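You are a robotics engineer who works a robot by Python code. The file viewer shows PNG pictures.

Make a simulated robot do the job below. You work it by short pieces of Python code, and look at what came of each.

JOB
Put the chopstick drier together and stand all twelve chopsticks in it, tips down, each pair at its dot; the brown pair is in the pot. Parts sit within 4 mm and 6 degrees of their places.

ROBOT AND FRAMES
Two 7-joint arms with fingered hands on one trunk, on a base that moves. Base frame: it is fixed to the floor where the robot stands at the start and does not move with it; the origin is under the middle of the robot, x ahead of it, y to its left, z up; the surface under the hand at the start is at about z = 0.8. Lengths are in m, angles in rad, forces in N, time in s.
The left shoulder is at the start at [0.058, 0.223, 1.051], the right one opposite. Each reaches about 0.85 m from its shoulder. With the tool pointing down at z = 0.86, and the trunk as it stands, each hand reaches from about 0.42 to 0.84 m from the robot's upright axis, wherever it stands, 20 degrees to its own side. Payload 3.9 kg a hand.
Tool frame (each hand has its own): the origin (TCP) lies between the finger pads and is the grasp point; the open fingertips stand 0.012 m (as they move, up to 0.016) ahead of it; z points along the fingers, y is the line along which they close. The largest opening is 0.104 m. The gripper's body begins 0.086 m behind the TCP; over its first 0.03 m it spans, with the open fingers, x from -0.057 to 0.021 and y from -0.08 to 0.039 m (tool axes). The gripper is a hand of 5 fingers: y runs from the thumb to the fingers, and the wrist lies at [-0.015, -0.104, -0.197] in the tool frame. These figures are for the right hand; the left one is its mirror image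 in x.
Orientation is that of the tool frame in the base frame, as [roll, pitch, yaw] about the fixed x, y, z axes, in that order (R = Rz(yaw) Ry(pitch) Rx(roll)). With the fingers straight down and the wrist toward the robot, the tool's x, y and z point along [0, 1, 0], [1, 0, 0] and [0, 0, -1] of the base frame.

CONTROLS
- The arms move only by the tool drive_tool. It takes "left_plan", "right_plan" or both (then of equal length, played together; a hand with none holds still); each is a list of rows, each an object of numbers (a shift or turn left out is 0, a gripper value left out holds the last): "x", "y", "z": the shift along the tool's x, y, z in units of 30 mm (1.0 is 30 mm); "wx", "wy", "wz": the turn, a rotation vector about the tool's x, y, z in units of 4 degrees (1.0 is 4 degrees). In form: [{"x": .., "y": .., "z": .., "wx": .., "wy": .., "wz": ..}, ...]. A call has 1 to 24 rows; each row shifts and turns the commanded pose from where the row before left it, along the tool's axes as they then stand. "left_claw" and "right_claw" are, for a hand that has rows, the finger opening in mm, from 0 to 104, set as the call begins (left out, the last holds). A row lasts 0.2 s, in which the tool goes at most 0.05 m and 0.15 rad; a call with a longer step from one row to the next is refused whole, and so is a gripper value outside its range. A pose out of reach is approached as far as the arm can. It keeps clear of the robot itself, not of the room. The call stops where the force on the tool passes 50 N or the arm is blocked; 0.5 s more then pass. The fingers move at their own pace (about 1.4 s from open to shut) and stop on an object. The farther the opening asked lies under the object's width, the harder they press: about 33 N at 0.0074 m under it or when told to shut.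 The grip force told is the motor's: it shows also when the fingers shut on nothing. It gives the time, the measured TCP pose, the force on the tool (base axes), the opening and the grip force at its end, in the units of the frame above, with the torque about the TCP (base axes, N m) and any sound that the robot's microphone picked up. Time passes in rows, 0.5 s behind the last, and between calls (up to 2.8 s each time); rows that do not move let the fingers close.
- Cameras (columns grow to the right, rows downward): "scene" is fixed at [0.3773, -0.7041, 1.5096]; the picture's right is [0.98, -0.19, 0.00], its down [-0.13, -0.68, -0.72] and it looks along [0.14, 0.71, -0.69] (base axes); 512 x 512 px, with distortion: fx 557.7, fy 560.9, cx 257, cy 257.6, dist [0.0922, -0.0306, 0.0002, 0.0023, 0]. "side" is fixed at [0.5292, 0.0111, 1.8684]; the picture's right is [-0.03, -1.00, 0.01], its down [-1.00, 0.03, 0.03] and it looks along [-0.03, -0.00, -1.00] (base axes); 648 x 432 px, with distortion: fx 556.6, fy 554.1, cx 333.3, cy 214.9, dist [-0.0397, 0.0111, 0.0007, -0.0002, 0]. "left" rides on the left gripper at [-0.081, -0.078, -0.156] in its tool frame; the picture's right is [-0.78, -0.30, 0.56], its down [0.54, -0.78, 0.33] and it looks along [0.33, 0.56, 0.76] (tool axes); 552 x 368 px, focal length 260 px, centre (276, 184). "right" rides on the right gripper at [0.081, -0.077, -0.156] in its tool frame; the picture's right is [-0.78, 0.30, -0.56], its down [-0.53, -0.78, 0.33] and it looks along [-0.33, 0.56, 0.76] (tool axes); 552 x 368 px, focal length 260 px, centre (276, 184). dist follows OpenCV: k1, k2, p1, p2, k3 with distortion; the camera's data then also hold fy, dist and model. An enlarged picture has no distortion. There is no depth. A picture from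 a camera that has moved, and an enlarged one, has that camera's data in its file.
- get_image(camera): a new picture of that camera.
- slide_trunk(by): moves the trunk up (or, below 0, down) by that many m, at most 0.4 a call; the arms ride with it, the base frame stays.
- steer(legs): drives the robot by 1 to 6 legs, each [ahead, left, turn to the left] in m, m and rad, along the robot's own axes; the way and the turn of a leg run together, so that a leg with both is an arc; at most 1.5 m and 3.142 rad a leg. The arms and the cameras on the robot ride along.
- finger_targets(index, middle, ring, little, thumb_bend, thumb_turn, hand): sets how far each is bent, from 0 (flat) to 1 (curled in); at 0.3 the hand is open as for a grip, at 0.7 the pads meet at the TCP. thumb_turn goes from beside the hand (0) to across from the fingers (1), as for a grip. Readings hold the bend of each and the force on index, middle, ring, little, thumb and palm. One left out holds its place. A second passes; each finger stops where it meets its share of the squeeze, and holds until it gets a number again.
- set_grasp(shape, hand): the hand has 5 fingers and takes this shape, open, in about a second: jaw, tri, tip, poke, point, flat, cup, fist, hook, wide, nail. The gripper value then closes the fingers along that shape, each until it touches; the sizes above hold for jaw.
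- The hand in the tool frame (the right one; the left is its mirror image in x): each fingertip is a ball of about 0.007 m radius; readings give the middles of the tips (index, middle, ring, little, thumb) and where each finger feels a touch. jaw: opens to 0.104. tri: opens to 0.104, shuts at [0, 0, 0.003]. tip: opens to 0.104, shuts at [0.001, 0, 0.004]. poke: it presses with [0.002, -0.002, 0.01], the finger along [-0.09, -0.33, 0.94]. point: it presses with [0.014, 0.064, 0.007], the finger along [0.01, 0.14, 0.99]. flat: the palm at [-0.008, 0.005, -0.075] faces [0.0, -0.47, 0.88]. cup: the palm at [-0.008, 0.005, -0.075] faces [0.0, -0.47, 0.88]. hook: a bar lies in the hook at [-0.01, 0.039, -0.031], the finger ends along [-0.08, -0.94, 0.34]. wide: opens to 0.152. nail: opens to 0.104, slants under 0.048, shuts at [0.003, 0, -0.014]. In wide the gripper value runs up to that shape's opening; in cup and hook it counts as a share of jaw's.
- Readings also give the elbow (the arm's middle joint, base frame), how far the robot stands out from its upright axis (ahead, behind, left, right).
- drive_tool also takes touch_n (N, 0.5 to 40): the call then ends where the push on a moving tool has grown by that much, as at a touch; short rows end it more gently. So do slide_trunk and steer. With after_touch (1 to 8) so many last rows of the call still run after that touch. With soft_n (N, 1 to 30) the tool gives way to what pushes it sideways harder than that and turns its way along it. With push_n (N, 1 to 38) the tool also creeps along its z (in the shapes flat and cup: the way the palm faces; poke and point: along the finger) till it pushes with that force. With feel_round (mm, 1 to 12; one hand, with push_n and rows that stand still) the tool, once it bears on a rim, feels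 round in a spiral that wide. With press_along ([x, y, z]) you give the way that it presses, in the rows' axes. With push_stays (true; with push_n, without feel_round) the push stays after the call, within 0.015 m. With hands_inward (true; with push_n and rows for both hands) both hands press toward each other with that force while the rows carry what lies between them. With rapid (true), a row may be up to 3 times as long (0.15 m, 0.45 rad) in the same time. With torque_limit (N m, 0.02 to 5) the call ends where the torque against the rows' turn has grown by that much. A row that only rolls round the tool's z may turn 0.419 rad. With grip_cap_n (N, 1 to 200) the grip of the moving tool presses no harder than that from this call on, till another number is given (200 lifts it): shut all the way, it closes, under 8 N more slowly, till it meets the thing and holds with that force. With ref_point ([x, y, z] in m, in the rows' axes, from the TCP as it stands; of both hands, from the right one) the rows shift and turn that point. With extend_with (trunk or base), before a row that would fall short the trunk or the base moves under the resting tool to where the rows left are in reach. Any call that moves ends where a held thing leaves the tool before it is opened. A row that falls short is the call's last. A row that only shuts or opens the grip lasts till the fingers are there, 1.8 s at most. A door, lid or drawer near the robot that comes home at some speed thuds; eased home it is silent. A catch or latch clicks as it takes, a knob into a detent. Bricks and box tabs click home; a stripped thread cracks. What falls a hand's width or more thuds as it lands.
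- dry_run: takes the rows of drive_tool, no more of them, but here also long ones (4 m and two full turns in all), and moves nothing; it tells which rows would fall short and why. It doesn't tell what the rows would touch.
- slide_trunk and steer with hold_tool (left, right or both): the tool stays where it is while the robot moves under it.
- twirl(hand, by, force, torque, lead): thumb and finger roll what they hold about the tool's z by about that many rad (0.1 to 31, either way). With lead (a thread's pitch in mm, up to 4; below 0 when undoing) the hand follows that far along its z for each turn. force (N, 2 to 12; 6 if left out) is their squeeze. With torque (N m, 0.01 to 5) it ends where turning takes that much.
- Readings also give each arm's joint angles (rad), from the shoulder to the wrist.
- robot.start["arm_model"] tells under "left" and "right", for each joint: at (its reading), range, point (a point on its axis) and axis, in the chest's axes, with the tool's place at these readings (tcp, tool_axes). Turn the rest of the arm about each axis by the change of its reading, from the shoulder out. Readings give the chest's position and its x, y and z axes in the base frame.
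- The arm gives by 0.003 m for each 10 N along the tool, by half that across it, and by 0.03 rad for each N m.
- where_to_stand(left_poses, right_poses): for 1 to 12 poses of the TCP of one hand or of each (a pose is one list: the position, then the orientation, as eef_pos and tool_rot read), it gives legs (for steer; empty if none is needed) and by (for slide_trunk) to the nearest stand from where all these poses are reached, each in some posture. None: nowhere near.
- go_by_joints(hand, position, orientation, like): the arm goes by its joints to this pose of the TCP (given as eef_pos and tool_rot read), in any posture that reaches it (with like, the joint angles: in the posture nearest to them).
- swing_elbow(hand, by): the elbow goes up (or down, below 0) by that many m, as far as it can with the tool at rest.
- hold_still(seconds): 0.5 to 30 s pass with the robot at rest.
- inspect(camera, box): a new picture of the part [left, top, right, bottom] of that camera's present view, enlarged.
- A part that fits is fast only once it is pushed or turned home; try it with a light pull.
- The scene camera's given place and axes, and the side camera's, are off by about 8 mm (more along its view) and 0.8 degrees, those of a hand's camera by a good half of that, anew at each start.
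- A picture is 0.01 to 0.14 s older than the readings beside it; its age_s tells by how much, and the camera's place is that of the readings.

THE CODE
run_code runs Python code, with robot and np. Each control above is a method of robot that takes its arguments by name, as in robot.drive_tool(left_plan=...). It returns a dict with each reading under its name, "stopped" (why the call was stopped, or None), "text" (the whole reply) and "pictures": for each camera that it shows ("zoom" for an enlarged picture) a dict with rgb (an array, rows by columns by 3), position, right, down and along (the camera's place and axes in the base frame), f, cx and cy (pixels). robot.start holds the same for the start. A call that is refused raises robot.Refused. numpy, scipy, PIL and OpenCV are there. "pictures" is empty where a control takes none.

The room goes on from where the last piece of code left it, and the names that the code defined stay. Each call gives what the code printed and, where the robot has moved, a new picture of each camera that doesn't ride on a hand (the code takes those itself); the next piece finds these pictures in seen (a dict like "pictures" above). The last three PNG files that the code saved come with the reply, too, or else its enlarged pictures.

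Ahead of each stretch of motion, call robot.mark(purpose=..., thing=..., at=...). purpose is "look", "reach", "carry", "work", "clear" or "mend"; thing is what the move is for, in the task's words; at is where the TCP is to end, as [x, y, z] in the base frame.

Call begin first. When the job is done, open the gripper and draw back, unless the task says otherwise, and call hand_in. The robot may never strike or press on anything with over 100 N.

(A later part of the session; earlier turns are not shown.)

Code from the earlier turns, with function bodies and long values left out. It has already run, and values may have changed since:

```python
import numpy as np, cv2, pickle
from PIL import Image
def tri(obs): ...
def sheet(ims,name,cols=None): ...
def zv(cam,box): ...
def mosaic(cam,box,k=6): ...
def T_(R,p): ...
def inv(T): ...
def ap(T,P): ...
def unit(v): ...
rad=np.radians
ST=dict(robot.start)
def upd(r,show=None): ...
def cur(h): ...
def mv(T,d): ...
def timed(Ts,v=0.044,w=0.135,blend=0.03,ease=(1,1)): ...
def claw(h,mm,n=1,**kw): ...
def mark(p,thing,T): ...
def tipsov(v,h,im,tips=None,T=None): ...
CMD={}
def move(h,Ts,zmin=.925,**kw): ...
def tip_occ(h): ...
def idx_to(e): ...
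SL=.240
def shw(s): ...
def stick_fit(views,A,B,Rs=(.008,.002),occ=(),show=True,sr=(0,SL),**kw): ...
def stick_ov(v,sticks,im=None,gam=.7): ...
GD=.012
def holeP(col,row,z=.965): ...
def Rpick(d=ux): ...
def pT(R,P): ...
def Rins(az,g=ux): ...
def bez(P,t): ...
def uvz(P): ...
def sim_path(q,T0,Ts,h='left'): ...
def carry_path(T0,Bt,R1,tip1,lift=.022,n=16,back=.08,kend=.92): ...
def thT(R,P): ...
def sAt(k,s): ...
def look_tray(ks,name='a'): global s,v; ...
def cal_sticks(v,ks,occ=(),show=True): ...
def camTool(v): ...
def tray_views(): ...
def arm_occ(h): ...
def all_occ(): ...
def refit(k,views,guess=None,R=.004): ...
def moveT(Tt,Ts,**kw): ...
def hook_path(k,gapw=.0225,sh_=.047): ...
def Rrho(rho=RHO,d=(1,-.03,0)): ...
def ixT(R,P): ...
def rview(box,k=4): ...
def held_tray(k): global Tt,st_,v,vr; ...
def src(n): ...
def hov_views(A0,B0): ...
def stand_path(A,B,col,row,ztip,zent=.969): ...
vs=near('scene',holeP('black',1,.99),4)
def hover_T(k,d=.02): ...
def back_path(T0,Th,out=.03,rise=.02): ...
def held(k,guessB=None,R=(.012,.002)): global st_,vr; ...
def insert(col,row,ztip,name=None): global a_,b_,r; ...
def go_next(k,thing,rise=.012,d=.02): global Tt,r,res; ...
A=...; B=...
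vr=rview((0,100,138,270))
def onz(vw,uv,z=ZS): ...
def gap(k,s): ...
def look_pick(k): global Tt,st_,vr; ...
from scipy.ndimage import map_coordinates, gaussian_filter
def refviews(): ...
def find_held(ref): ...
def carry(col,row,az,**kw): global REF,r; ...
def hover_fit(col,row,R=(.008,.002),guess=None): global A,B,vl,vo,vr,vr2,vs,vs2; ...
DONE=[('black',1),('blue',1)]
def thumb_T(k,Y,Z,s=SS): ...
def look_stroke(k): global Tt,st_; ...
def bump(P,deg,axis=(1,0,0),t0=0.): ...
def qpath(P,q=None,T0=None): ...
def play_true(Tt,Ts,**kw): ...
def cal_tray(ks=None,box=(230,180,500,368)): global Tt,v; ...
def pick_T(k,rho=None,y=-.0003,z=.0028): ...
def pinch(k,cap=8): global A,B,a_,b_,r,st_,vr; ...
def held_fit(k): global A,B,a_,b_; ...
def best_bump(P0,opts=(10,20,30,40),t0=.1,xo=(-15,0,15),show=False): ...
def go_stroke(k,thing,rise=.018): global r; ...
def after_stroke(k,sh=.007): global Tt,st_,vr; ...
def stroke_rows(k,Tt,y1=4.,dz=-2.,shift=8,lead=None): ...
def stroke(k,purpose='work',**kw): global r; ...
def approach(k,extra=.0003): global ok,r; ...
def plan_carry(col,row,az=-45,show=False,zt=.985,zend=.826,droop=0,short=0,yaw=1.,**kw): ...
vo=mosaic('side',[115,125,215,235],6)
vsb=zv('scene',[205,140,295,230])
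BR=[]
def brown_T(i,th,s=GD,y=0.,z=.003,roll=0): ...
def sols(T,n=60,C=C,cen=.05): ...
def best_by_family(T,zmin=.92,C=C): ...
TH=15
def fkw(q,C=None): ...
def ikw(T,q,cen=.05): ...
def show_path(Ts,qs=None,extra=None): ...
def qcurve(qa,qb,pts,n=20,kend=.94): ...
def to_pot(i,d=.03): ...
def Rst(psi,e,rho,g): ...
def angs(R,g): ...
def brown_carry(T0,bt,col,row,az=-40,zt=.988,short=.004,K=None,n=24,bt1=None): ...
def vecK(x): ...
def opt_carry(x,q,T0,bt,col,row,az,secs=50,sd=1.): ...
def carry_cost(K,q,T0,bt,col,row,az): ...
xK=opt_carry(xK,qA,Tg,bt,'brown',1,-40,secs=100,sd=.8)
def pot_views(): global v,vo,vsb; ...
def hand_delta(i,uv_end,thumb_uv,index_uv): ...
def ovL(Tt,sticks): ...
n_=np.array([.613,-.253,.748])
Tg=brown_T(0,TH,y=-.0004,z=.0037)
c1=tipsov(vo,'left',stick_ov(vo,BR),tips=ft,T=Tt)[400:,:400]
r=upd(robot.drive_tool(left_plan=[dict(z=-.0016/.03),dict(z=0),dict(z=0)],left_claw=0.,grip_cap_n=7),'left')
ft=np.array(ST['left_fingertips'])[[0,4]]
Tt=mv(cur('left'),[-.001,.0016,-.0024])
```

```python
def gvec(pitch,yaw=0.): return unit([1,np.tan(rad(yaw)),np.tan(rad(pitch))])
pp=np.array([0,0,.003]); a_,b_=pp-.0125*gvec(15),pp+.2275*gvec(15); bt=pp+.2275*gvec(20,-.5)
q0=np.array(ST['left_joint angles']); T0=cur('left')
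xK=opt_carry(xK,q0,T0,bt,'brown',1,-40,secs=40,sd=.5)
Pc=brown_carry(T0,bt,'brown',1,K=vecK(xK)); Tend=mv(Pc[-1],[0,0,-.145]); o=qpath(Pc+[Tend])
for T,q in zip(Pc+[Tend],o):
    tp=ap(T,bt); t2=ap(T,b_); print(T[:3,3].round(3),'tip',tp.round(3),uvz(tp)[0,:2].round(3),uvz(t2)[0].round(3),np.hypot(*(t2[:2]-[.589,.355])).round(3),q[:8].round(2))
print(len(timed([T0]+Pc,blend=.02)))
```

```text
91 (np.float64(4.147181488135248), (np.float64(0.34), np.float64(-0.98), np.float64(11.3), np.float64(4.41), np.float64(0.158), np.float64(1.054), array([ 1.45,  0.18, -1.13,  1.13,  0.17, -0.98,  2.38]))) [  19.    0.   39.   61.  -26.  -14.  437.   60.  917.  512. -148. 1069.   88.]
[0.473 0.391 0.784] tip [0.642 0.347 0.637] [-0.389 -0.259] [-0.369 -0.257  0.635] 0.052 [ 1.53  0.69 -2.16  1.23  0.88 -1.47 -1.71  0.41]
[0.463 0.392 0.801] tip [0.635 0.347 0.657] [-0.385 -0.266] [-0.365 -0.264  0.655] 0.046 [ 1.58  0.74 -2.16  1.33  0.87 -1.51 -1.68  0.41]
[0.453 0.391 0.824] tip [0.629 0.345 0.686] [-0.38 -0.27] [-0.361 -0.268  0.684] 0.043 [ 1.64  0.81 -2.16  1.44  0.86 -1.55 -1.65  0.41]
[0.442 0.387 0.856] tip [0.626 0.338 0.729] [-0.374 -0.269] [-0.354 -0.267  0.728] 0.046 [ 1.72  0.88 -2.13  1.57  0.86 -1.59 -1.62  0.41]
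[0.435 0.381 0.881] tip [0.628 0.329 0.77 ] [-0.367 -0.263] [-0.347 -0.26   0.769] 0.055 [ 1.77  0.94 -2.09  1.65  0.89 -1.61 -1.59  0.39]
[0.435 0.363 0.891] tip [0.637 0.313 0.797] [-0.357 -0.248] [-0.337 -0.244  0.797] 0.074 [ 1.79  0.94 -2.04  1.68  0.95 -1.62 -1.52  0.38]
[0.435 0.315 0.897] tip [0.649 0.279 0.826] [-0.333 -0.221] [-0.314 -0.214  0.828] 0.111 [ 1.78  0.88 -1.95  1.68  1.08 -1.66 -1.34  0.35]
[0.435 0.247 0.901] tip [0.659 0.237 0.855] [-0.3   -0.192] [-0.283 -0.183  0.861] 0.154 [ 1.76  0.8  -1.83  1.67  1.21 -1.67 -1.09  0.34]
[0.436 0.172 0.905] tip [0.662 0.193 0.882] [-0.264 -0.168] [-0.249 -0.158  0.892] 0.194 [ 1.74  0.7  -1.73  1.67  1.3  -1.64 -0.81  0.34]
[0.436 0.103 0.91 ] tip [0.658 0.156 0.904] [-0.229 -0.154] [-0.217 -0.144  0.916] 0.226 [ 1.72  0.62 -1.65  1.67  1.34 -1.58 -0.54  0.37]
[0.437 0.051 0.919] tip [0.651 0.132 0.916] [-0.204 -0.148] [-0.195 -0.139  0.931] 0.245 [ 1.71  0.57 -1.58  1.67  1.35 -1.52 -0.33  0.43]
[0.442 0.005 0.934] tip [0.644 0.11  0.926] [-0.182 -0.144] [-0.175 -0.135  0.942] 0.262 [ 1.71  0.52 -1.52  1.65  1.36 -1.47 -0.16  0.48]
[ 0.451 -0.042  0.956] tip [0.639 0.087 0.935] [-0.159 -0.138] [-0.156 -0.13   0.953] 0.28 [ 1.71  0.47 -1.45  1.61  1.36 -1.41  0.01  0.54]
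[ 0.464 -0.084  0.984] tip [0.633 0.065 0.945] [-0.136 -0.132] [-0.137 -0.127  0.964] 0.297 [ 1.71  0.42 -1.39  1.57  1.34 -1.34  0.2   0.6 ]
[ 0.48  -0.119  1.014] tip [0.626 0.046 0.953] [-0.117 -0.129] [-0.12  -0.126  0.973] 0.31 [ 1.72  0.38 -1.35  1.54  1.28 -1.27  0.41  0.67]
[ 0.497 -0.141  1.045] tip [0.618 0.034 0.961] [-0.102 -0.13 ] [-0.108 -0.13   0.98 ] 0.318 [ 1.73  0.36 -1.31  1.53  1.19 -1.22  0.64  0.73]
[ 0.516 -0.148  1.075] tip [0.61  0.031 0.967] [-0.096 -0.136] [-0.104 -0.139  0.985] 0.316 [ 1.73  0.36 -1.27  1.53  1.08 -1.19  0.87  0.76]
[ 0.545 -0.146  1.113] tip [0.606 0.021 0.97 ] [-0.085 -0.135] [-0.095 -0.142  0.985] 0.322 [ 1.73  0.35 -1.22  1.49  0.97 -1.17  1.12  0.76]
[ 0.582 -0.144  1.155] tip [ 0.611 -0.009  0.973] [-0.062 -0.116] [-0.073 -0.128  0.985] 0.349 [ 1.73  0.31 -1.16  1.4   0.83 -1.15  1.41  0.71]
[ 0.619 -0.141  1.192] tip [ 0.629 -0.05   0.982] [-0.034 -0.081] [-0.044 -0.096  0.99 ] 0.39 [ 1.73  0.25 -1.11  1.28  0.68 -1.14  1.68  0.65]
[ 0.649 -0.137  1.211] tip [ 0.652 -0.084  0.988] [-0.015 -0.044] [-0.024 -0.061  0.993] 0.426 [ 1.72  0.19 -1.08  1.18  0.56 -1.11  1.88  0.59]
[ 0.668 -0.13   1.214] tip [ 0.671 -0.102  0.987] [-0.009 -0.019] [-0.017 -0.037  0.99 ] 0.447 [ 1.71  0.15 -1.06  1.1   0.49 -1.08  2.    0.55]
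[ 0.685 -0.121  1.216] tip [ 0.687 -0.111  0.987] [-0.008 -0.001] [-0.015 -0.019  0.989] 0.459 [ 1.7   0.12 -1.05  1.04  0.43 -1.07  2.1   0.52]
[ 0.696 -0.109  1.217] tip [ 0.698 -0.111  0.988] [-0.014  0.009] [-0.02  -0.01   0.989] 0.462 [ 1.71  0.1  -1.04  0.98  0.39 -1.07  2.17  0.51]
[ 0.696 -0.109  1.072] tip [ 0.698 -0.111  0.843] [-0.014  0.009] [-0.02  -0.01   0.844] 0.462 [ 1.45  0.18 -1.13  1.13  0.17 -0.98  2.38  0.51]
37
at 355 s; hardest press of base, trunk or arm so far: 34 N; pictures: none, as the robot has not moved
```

```python
s_=None
def find_held(ref):
    now=refviews(); T=cur('left'); pp=a_+(b_-a_)*(-a_[0]/(b_-a_)[0]); L=np.linalg.norm(b_-pp); D=[]; p0=np.degrees(np.arctan2((b_-pp)[2],(b_-pp)[0]))
    for x,y in zip(ref,now):
        a=gaussian_filter(x.rgb.astype(float),(1,1,0)); b=gaussian_filter(y.rgb.astype(float),(1,1,0)); a*=np.median(b,(0,1))/np.median(a,(0,1))
        d=np.linalg.norm(a-b,axis=2); D.append(d/(d+25))
    best=(-1,); ss=np.linspace(.35,.98,30)
    for pi in p0+np.arange(-8,22,.4):
        for ya in np.arange(-6,8,.4):
            g=gvec(pi,ya); P=ap(T,pp+np.outer(ss*L,g)); sc=0
            for vw,d in zip(now,D):
                uv=vw.proj(P); ok=(uv[:,0]>0)&(uv[:,0]<d.shape[1]-1)&(uv[:,1]>0)&(uv[:,1]<d.shape[0]-1)
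                if ok.any(): sc+=map_coordinates(d,[uv[ok,1],uv[ok,0]],order=1).sum()
            if sc>best[0]: best=(sc,pi,ya,g)
    print('found pitch,yaw',np.round(best[:3],1)); g=best[3]; B0=ap(T,pp+L*g)
    return B0-SL*(T[:3,:3]@g),B0
Pc=brown_carry(cur('left'),bt,'brown',1,K=vecK(xK),short=.007)
REF=refviews(); mark('carry','brown chopstick',Pc[-1])
r=move('left',Pc,blend=.02,grip_cap_n=8)
hover_fit('brown',1,R=(.005,.002),guess=find_held(REF))
Ti=inv(cur('left')); a2,b2=ap(Ti,A),ap(Ti,B); g=unit(b2-a2); print('in hand',(a2*1000).round(1),(b2*1000).round(1),np.degrees(np.arctan(g[1:]/g[0])).round(1))
```

```text
t=363.6 left p=[0.6931, -0.1095, 1.2157] F=[0.3, -1.0, -0.2] M=[-0.02, 0.0, 0.03] open=0.0029 grip=7.8 ff=[7.4, 0.1, 0.0, 0.0, 7.4, 0.0] q=[1.7, 0.12, -1.03, 1.02, 0.38, -1.09, 2.16]
  rows 37 err mm [-0.5 -2.  -0.8] deg [ 0.27 -0.19 -0.08] meas-cmd [-0.5 -2.  -0.8]
  elbow [0.2842, 0.1266, 1.1356] pred dq [-0.    0.01  0.01  0.02 -0.01 -0.01 -0.01]
found pitch,yaw [42.2 16.6  0.8]
stick A [ 0.6956 -0.1126  1.2225] B [ 0.6931 -0.0944  0.9832] [('scene', 0.91, 'B', (140, 237)), ('scene', 0.86, '', (26, 215)), ('right', 0.92, 'B', (177, 237)), ('right', 0.8, 'B', (18, 237))] res [-0.1  0.5 -0.6  0.1 -0.2 -0.   0.2  0.2 -0.  -0.3  0.2  0. ]
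stick A [ 0.6967 -0.1115  1.2224] B [ 0.6927 -0.0948  0.983 ] [('scene', 0.91, 'B', (140, 237)), ('scene', 0.86, '', (26, 215)), ('right', 0.92, 'B', (177, 237)), ('right', 0.8, 'B', (18, 237)), ('side', 0.9, '', (2, 93))] res [-0.   0.3 -0.7  0.4 -0.3 -0.1  0.3  0.1 -0.3 -0.3  0.1  0.2 -0.1  0. ]
tip uvz [[-25.7  -3.1 983.2]] [[-25.2  -3.3 983. ]] top [[ -12.4    8.1 1222.4]] hole [[-13.8  13.3 965. ]] rcal [ 0.2  0.3 -0.   0.   0.1  0.8]
in hand [-7.7  0.9  1.5] [222.1   7.8  70.5] [ 1.7 16.7]
at 364 s; hardest press of base, trunk or arm so far: 34 N; pictures: scene, side, a.png
```

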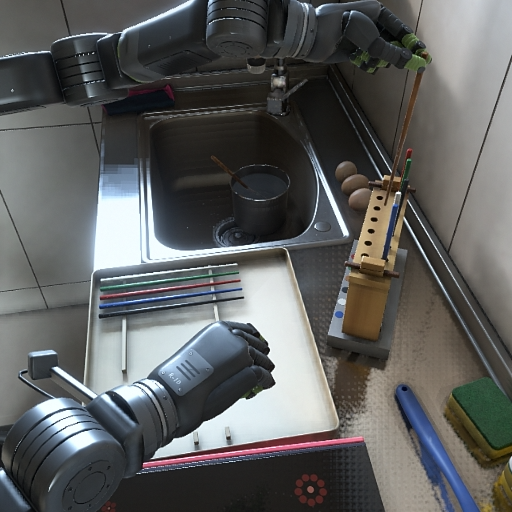

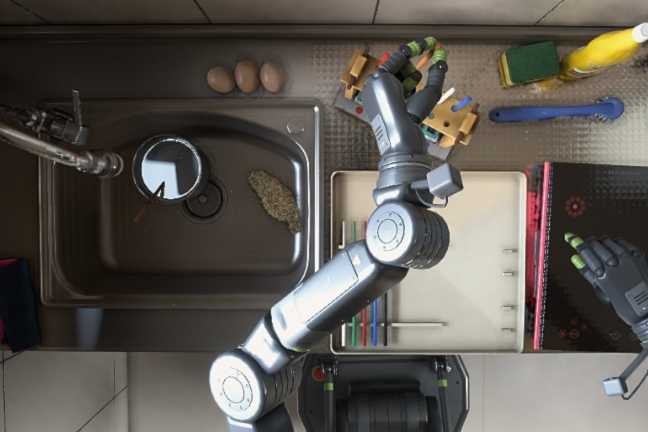

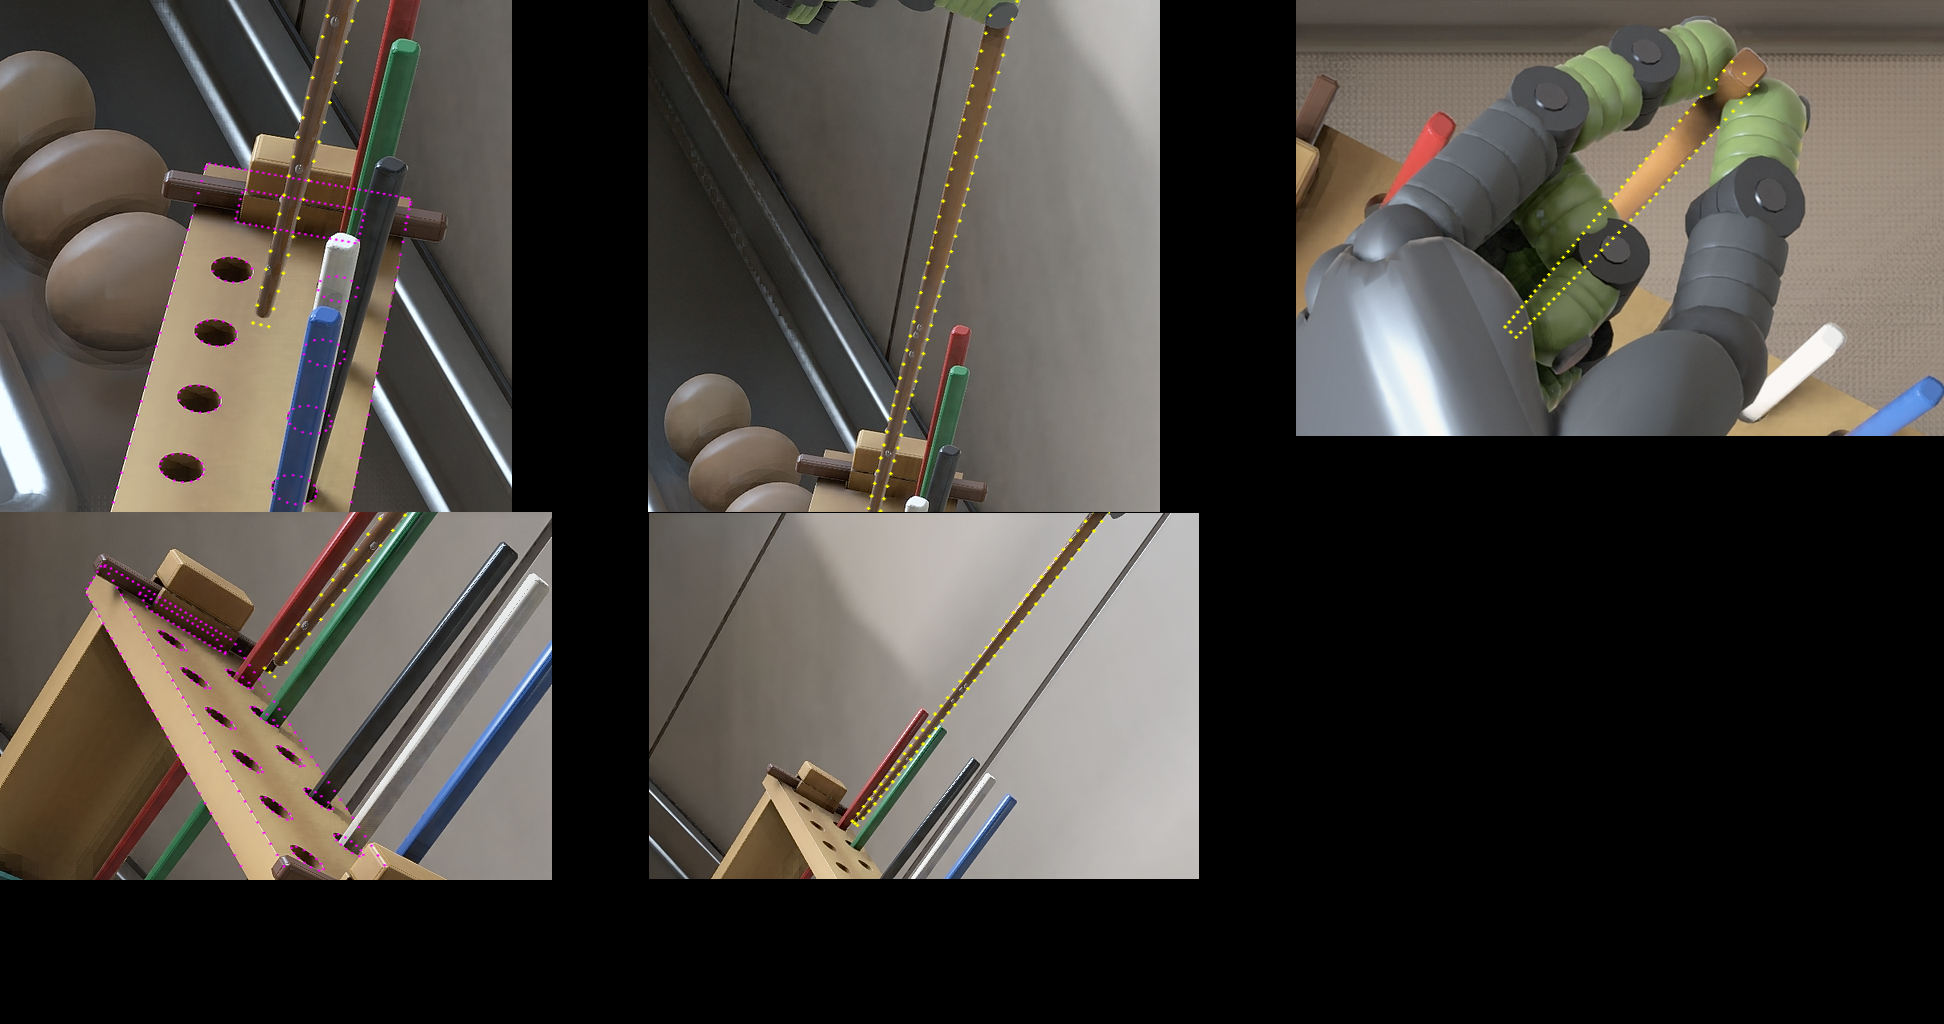

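```python
print(tri([(vs,(263,315)),(vr,(280,150))]))
d_=unit(B-A); A2,B2=A-.0045*d_,B-.0045*d_; print(B2)
sheet([np.array(Image.fromarray(stick_ov(x,[(A2,B2)])[y0:y0+130,x0:x0+130]).resize((780,780),Image.LANCZOS)) for x,x0,y0 in ((vs,200,230),(vr,220,80))],'a')
```

```text
(array([ 0.6917, -0.0968,  0.988 ]), array([0.202, 0.202]))
[ 0.6928 -0.0951  0.9875]
at 364 s; hardest press of base, trunk or arm so far: 34 N; pictures: a.png
```

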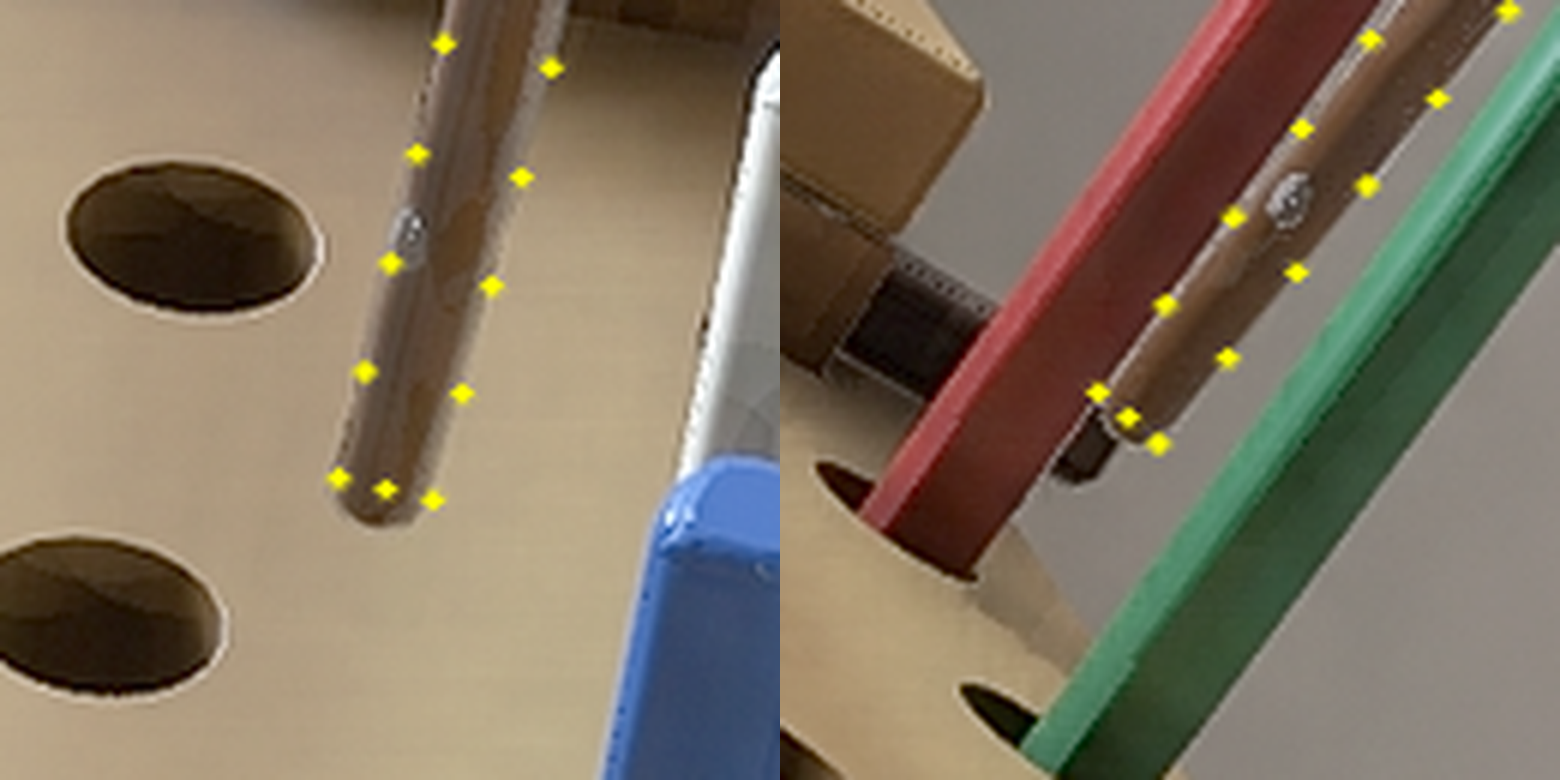

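```python
A,B=A2,np.array([.6925,-.0955,.9873])
insert('brown',1,.843)
```

```text
turn deg 3.6 shift mm [  9.4 -17.2]
(np.float64(0.52), np.float64(1.046), np.float64(0.0002))
t=369.9 left p=[0.6994, -0.1116, 1.0713] F=[-0.1, 0.4, 0.4] M=[0.01, 0.02, -0.01] open=0.0032 grip=8.1 ff=[7.3, 0.0, 0.0, 0.0, 7.4, 0.0] q=[1.43, 0.18, -1.11, 1.14, 0.14, -0.96, 2.43]
  rows 15 err mm [ 0.   0.2 -0.5] deg [ 0.06  0.05 -0.1 ] meas-cmd [-0.  -1.1 -1.3]
  elbow [0.279, 0.1446, 1.0487] pred dq [ 0.    0.   -0.02 -0.    0.    0.    0.02]
[[-13.8, 14.5, 1082.6], [-14.3, 11.8, 842.5]]
at 370 s; hardest press of base, trunk or arm so far: 34 N; pictures: scene, side, a.png
```

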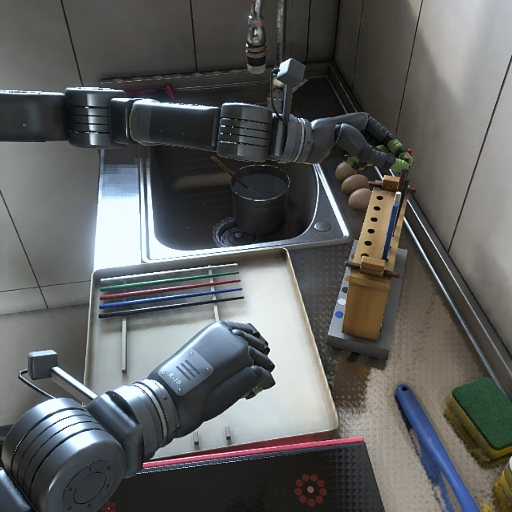

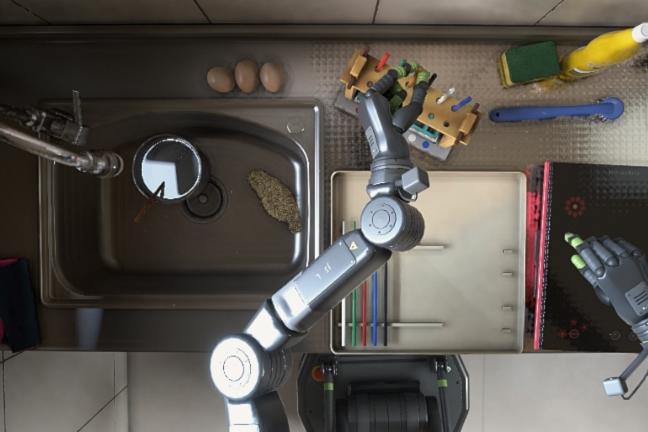

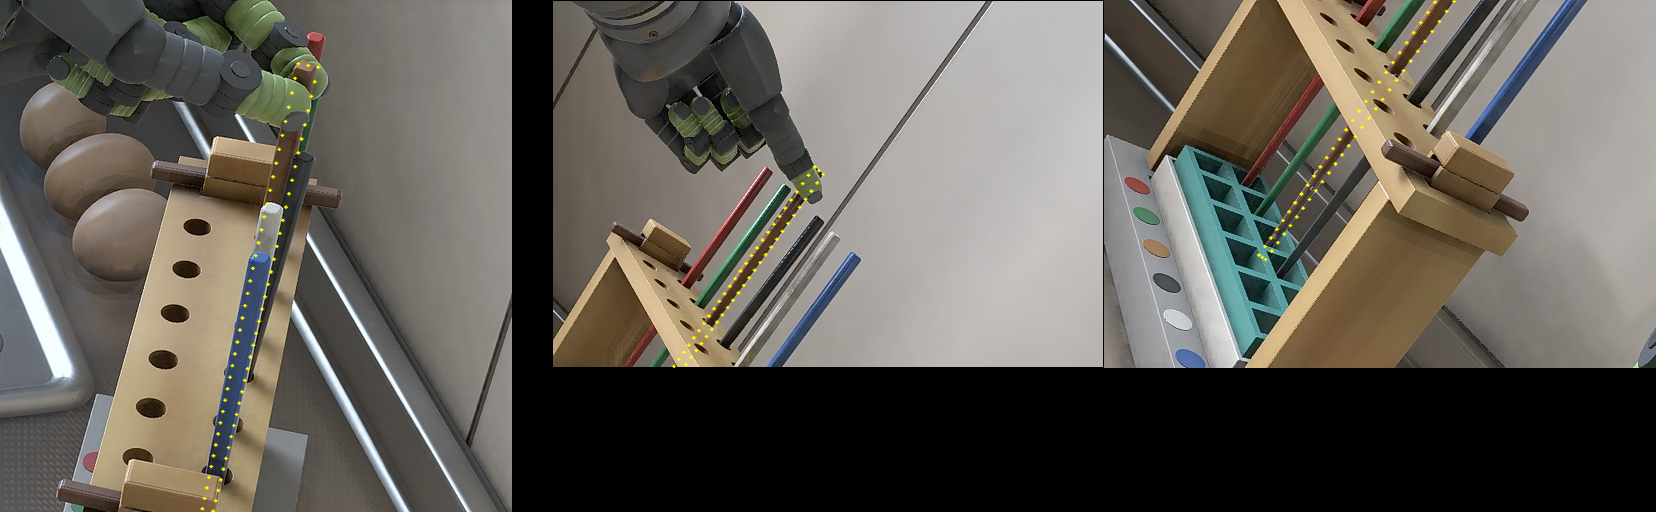

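```python
DONE.append(('brown',1))
vo=mosaic('side',[115,125,235,250],6); vsb=zv('scene',[195,135,285,225]); old=BR[1]
BR[1]=stick_fit([vo,vsb],*BR[1],Rs=(.004,.001),sr=(0,.11),sa=(.003,)*3,sb=(.006,)*3); print(((BR[1][0]-old[0])*1000).round(1),((BR[1][1]-old[1])*1000).round(1))
sheet([stick_ov(vo,BR[1:]),stick_ov(vsb,BR[1:])],'c')
assert np.linalg.norm(BR[1][0]-old[0])<.004
P=to_pot(1); o=qpath(P+[brown_T(1,TH)]); print('margin',o[:,7].min(),'elbow',o[:,8].min(),'err',o[:,9].max(),'q5',o[:,5].max(),o[-1,:7].round(2)); show_path(P[:6])
```

```text
stick A [0.4824 0.4066 0.7768] B [0.6437 0.3326 0.6153] [('side', 0.79, 'A', (2, 107)), ('scene', 0.76, 'A', (2, 107))] res [ 0. -0.  0. -0.  0. -0. -0.]
[ 0.7 -0.3  0.7] [-0.5  0.5 -1. ]
margin 0.17 elbow 1.05 err 0.0003 q5 -1.0390991664779494 [ 1.59  0.59 -2.39  1.13  1.03 -1.32 -1.7 ]
0 [ 0.678 -0.093  1.09 ] z [ 0.72 -0.62 -0.3 ] x [-0.24  0.17 -0.95] low 1.046 tap 0.354 vmax -0.006  
1 [ 0.651 -0.069  1.096] z [ 0.69 -0.55 -0.48] x [-0.28  0.41 -0.87] low 1.07 tap 0.323 vmax -0.042  
2 [ 0.626 -0.045  1.098] z [ 0.63 -0.44 -0.64] x [-0.3   0.62 -0.72] low 1.09 tap 0.299 vmax -0.077  
3 [ 0.602 -0.02   1.095] z [ 0.57 -0.29 -0.77] x [-0.31  0.79 -0.53] low 1.086 tap 0.283 vmax -0.108  
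4 [0.58  0.006 1.089] z [ 0.49 -0.13 -0.86] x [-0.29  0.91 -0.3 ] low 1.078 tap 0.272 vmax -0.127  
5 [0.559 0.031 1.079] z [ 0.41  0.05 -0.91] x [-0.24  0.97 -0.06] low 1.068 tap 0.261 vmax -0.145
at 370 s; hardest press of base, trunk or arm so far: 34 N; pictures: c.png
```

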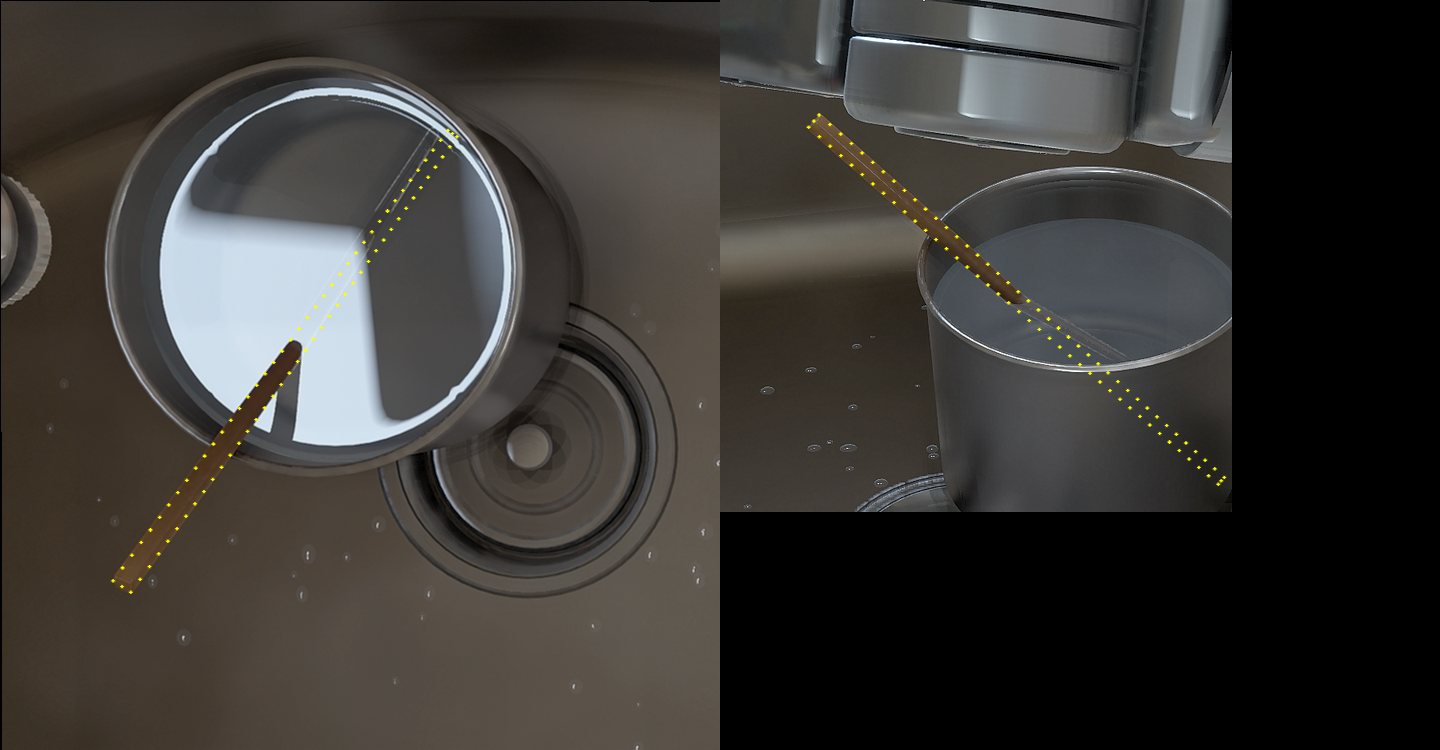

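```python
P=to_pot(1,.022); off=np.array([.0012,-.0018,.0029]); P=[mv(T,off*i/(len(P)-1)) for i,T in enumerate(P)]
mark('clear','brown chopstick',P[0]); claw('left',14)
mark('reach','brown chopstick',P[-1])
r=move('left',P,blend=.015,zmin=.92)
def pot_look(i):
    global ft,Tt
    pot_views(); ft=np.array(ST['left_fingertips'])[[0,4]]; Tt=mv(cur('left'),[-.0008,.0016,-.0024])
    Image.fromarray(ovL(Tt,[BR[i]])[380:760,330:760]).resize((1290,1140),Image.LANCZOS).save('a.png')
    c1=tipsov(vo,'left',stick_ov(vo,[BR[i]]),tips=ft,T=Tt)[400:,:400]; Image.fromarray(c1).resize((c1.shape[1]*3,c1.shape[0]*3),Image.LANCZOS).save('b.png')
    print('stick in tool',(ap(inv(Tt),BR[i][0]+GD*unit(BR[i][1]-BR[i][0]))*1000).round(1))
pot_look(1); Image.fromarray(rview((150,30,334,153),3).rgb).save('c.png')
```

```text
t=371.4 left p=[0.6994, -0.1116, 1.0713] F=[0.3, -0.4, -0.5] M=[0.0, -0.01, 0.06] open=0.0131 grip=0.2 ff=[0.1, 0.0, 0.0, 0.0, 0.0, 0.0] q=[1.43, 0.18, -1.11, 1.14, 0.14, -0.96, 2.43]
t=380.3 left p=[0.4775, 0.3804, 0.776] F=[0.3, -0.5, -0.5] M=[0.0, -0.03, 0.02] open=0.0131 grip=0.0 ff=[0.1, 0.0, 0.1, 0.0, 0.1, 0.0] q=[1.5, 0.67, -2.14, 1.22, 0.86, -1.47, -1.73]
  rows 40 err mm [ 0.3 -0.7  0. ] deg [-0.04 -0.18  0.04] meas-cmd [ 0.3 -0.7  0. ]
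  elbow [0.2168, 0.2918, 1.0635] pred dq [-0.12  0.07  0.25 -0.01 -0.17 -0.1  -0.08]
stick in tool [-0.5  1.1 25.4]
at 380 s; hardest press of base, trunk or arm so far: 34 N; pictures: scene, side, a.png, b.png, c.png
```

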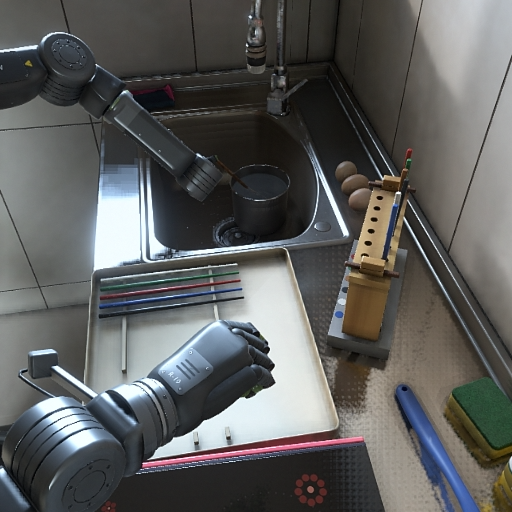

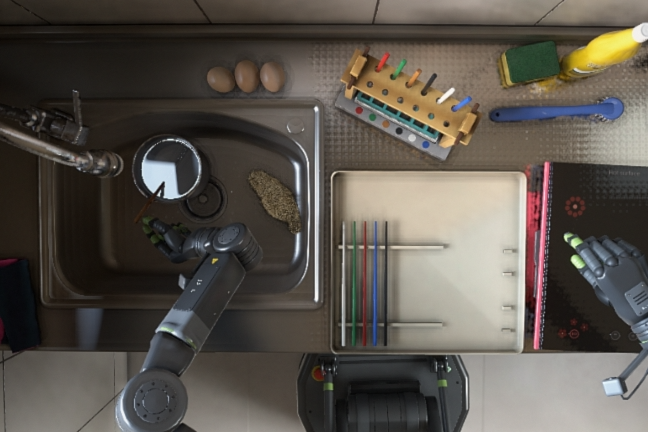

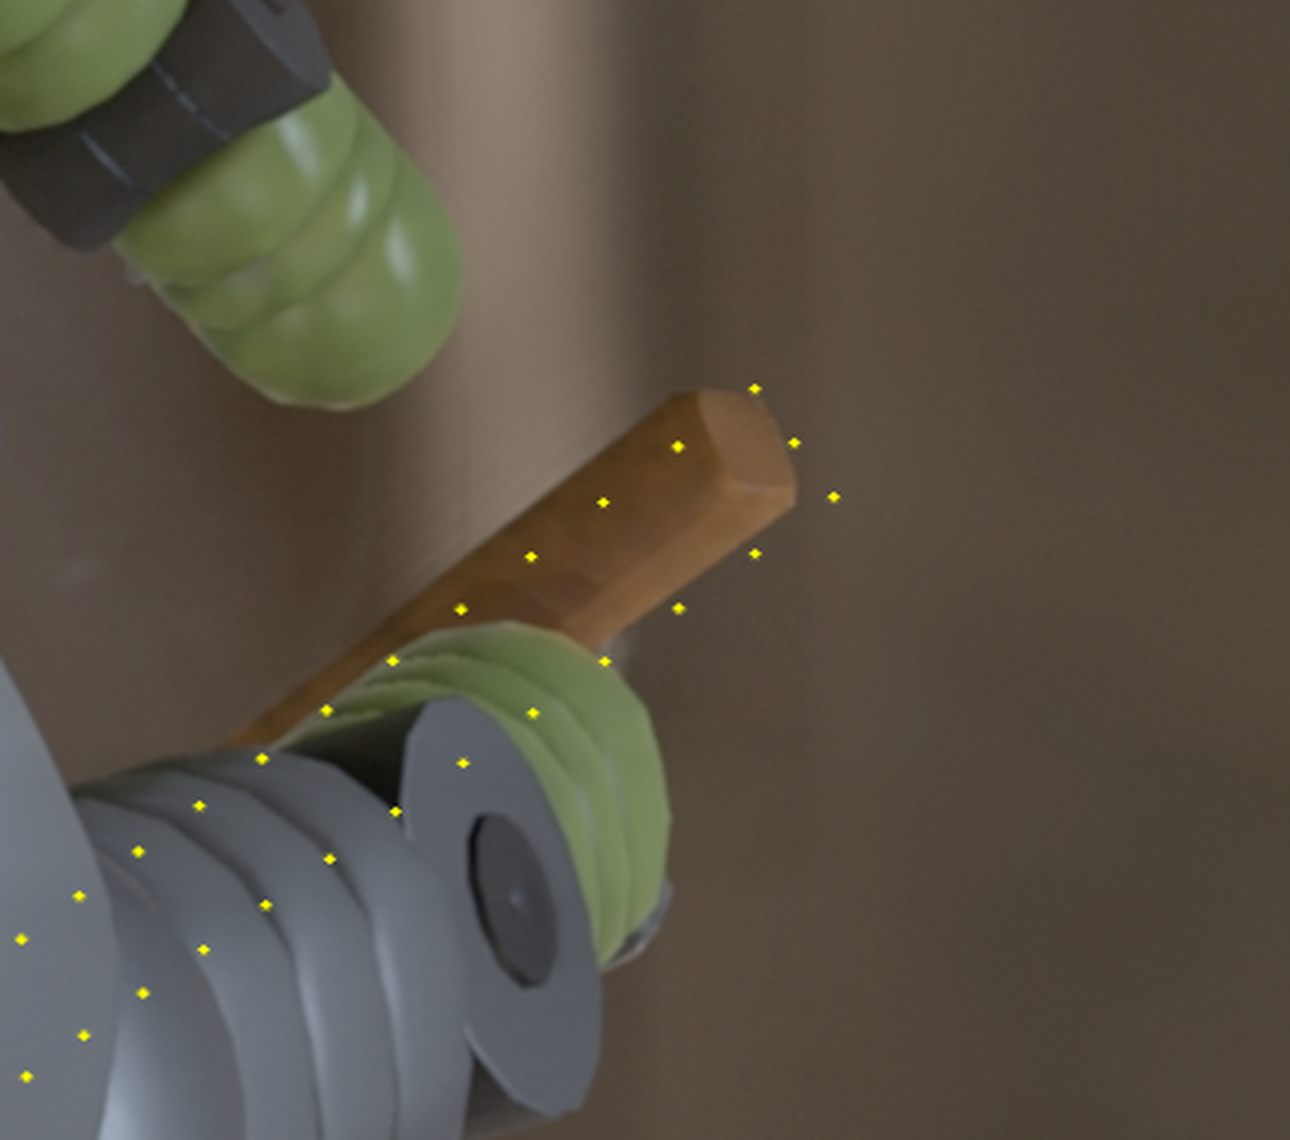

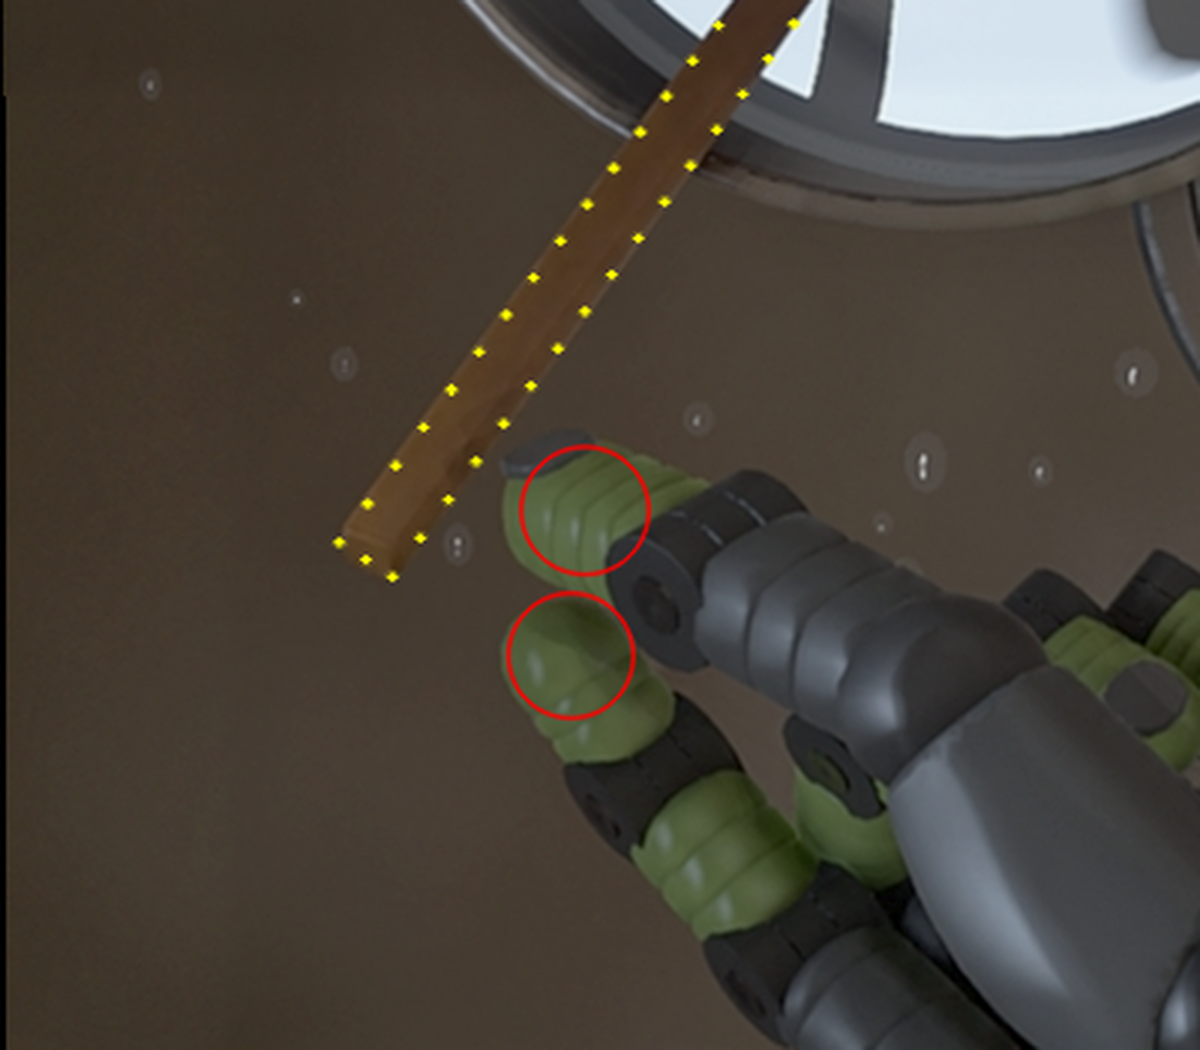

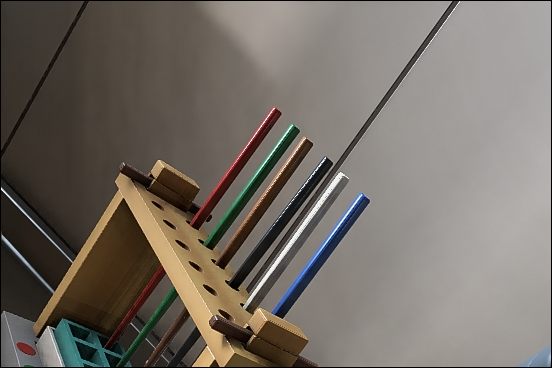

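```python
Tt=hand_delta(1,np.array([330+745/3,380+441/3]),np.array([574/3,507/3+400]),np.array([562/3,655/3+400]))
print('stick in tool',(ap(inv(Tt),BR[1][0]+GD*unit(BR[1][1]-BR[1][0]))*1000).round(1))
Tg=brown_T(1,TH,y=-.0004,z=.003); mark('reach','brown chopstick',Tg)
r=moveT(Tt,[mv(Tg,-.013*Tg[:3,2]),Tg],v=.008,blend=.005); print(r.get('left_touch'))
pot_look(1)
```

```text
true-reading [-0.97  2.28 -0.23] res [ 0.9 -0.6 -0.4  0.6 -0.7  0.3 -0.1  0.8  0.9]
stick in tool [ 1.4  2.4 25.3]
t=381.6 left p=[0.4883, 0.3998, 0.7692] F=[-0.1, -0.5, 0.6] M=[0.0, 0.05, 0.01] open=0.0131 grip=0.1 ff=[0.0, 0.1, 0.0, 0.1, 0.0, 0.0] q=[1.48, 0.65, -2.13, 1.11, 0.87, -1.41, -1.79]
  rows 6 err mm [-1.1  1.5  0. ] deg [0.08 0.26 0.17] meas-cmd [-0.9  0.8  0. ]
  elbow [0.221, 0.2873, 1.0591] pred dq [-0.   -0.    0.01 -0.    0.   -0.01 -0.01]
None
stick in tool [-0.5 -2.8  2.5]
at 382 s; hardest press of base, trunk or arm so far: 34 N; pictures: scene, side, a.png, b.png
```

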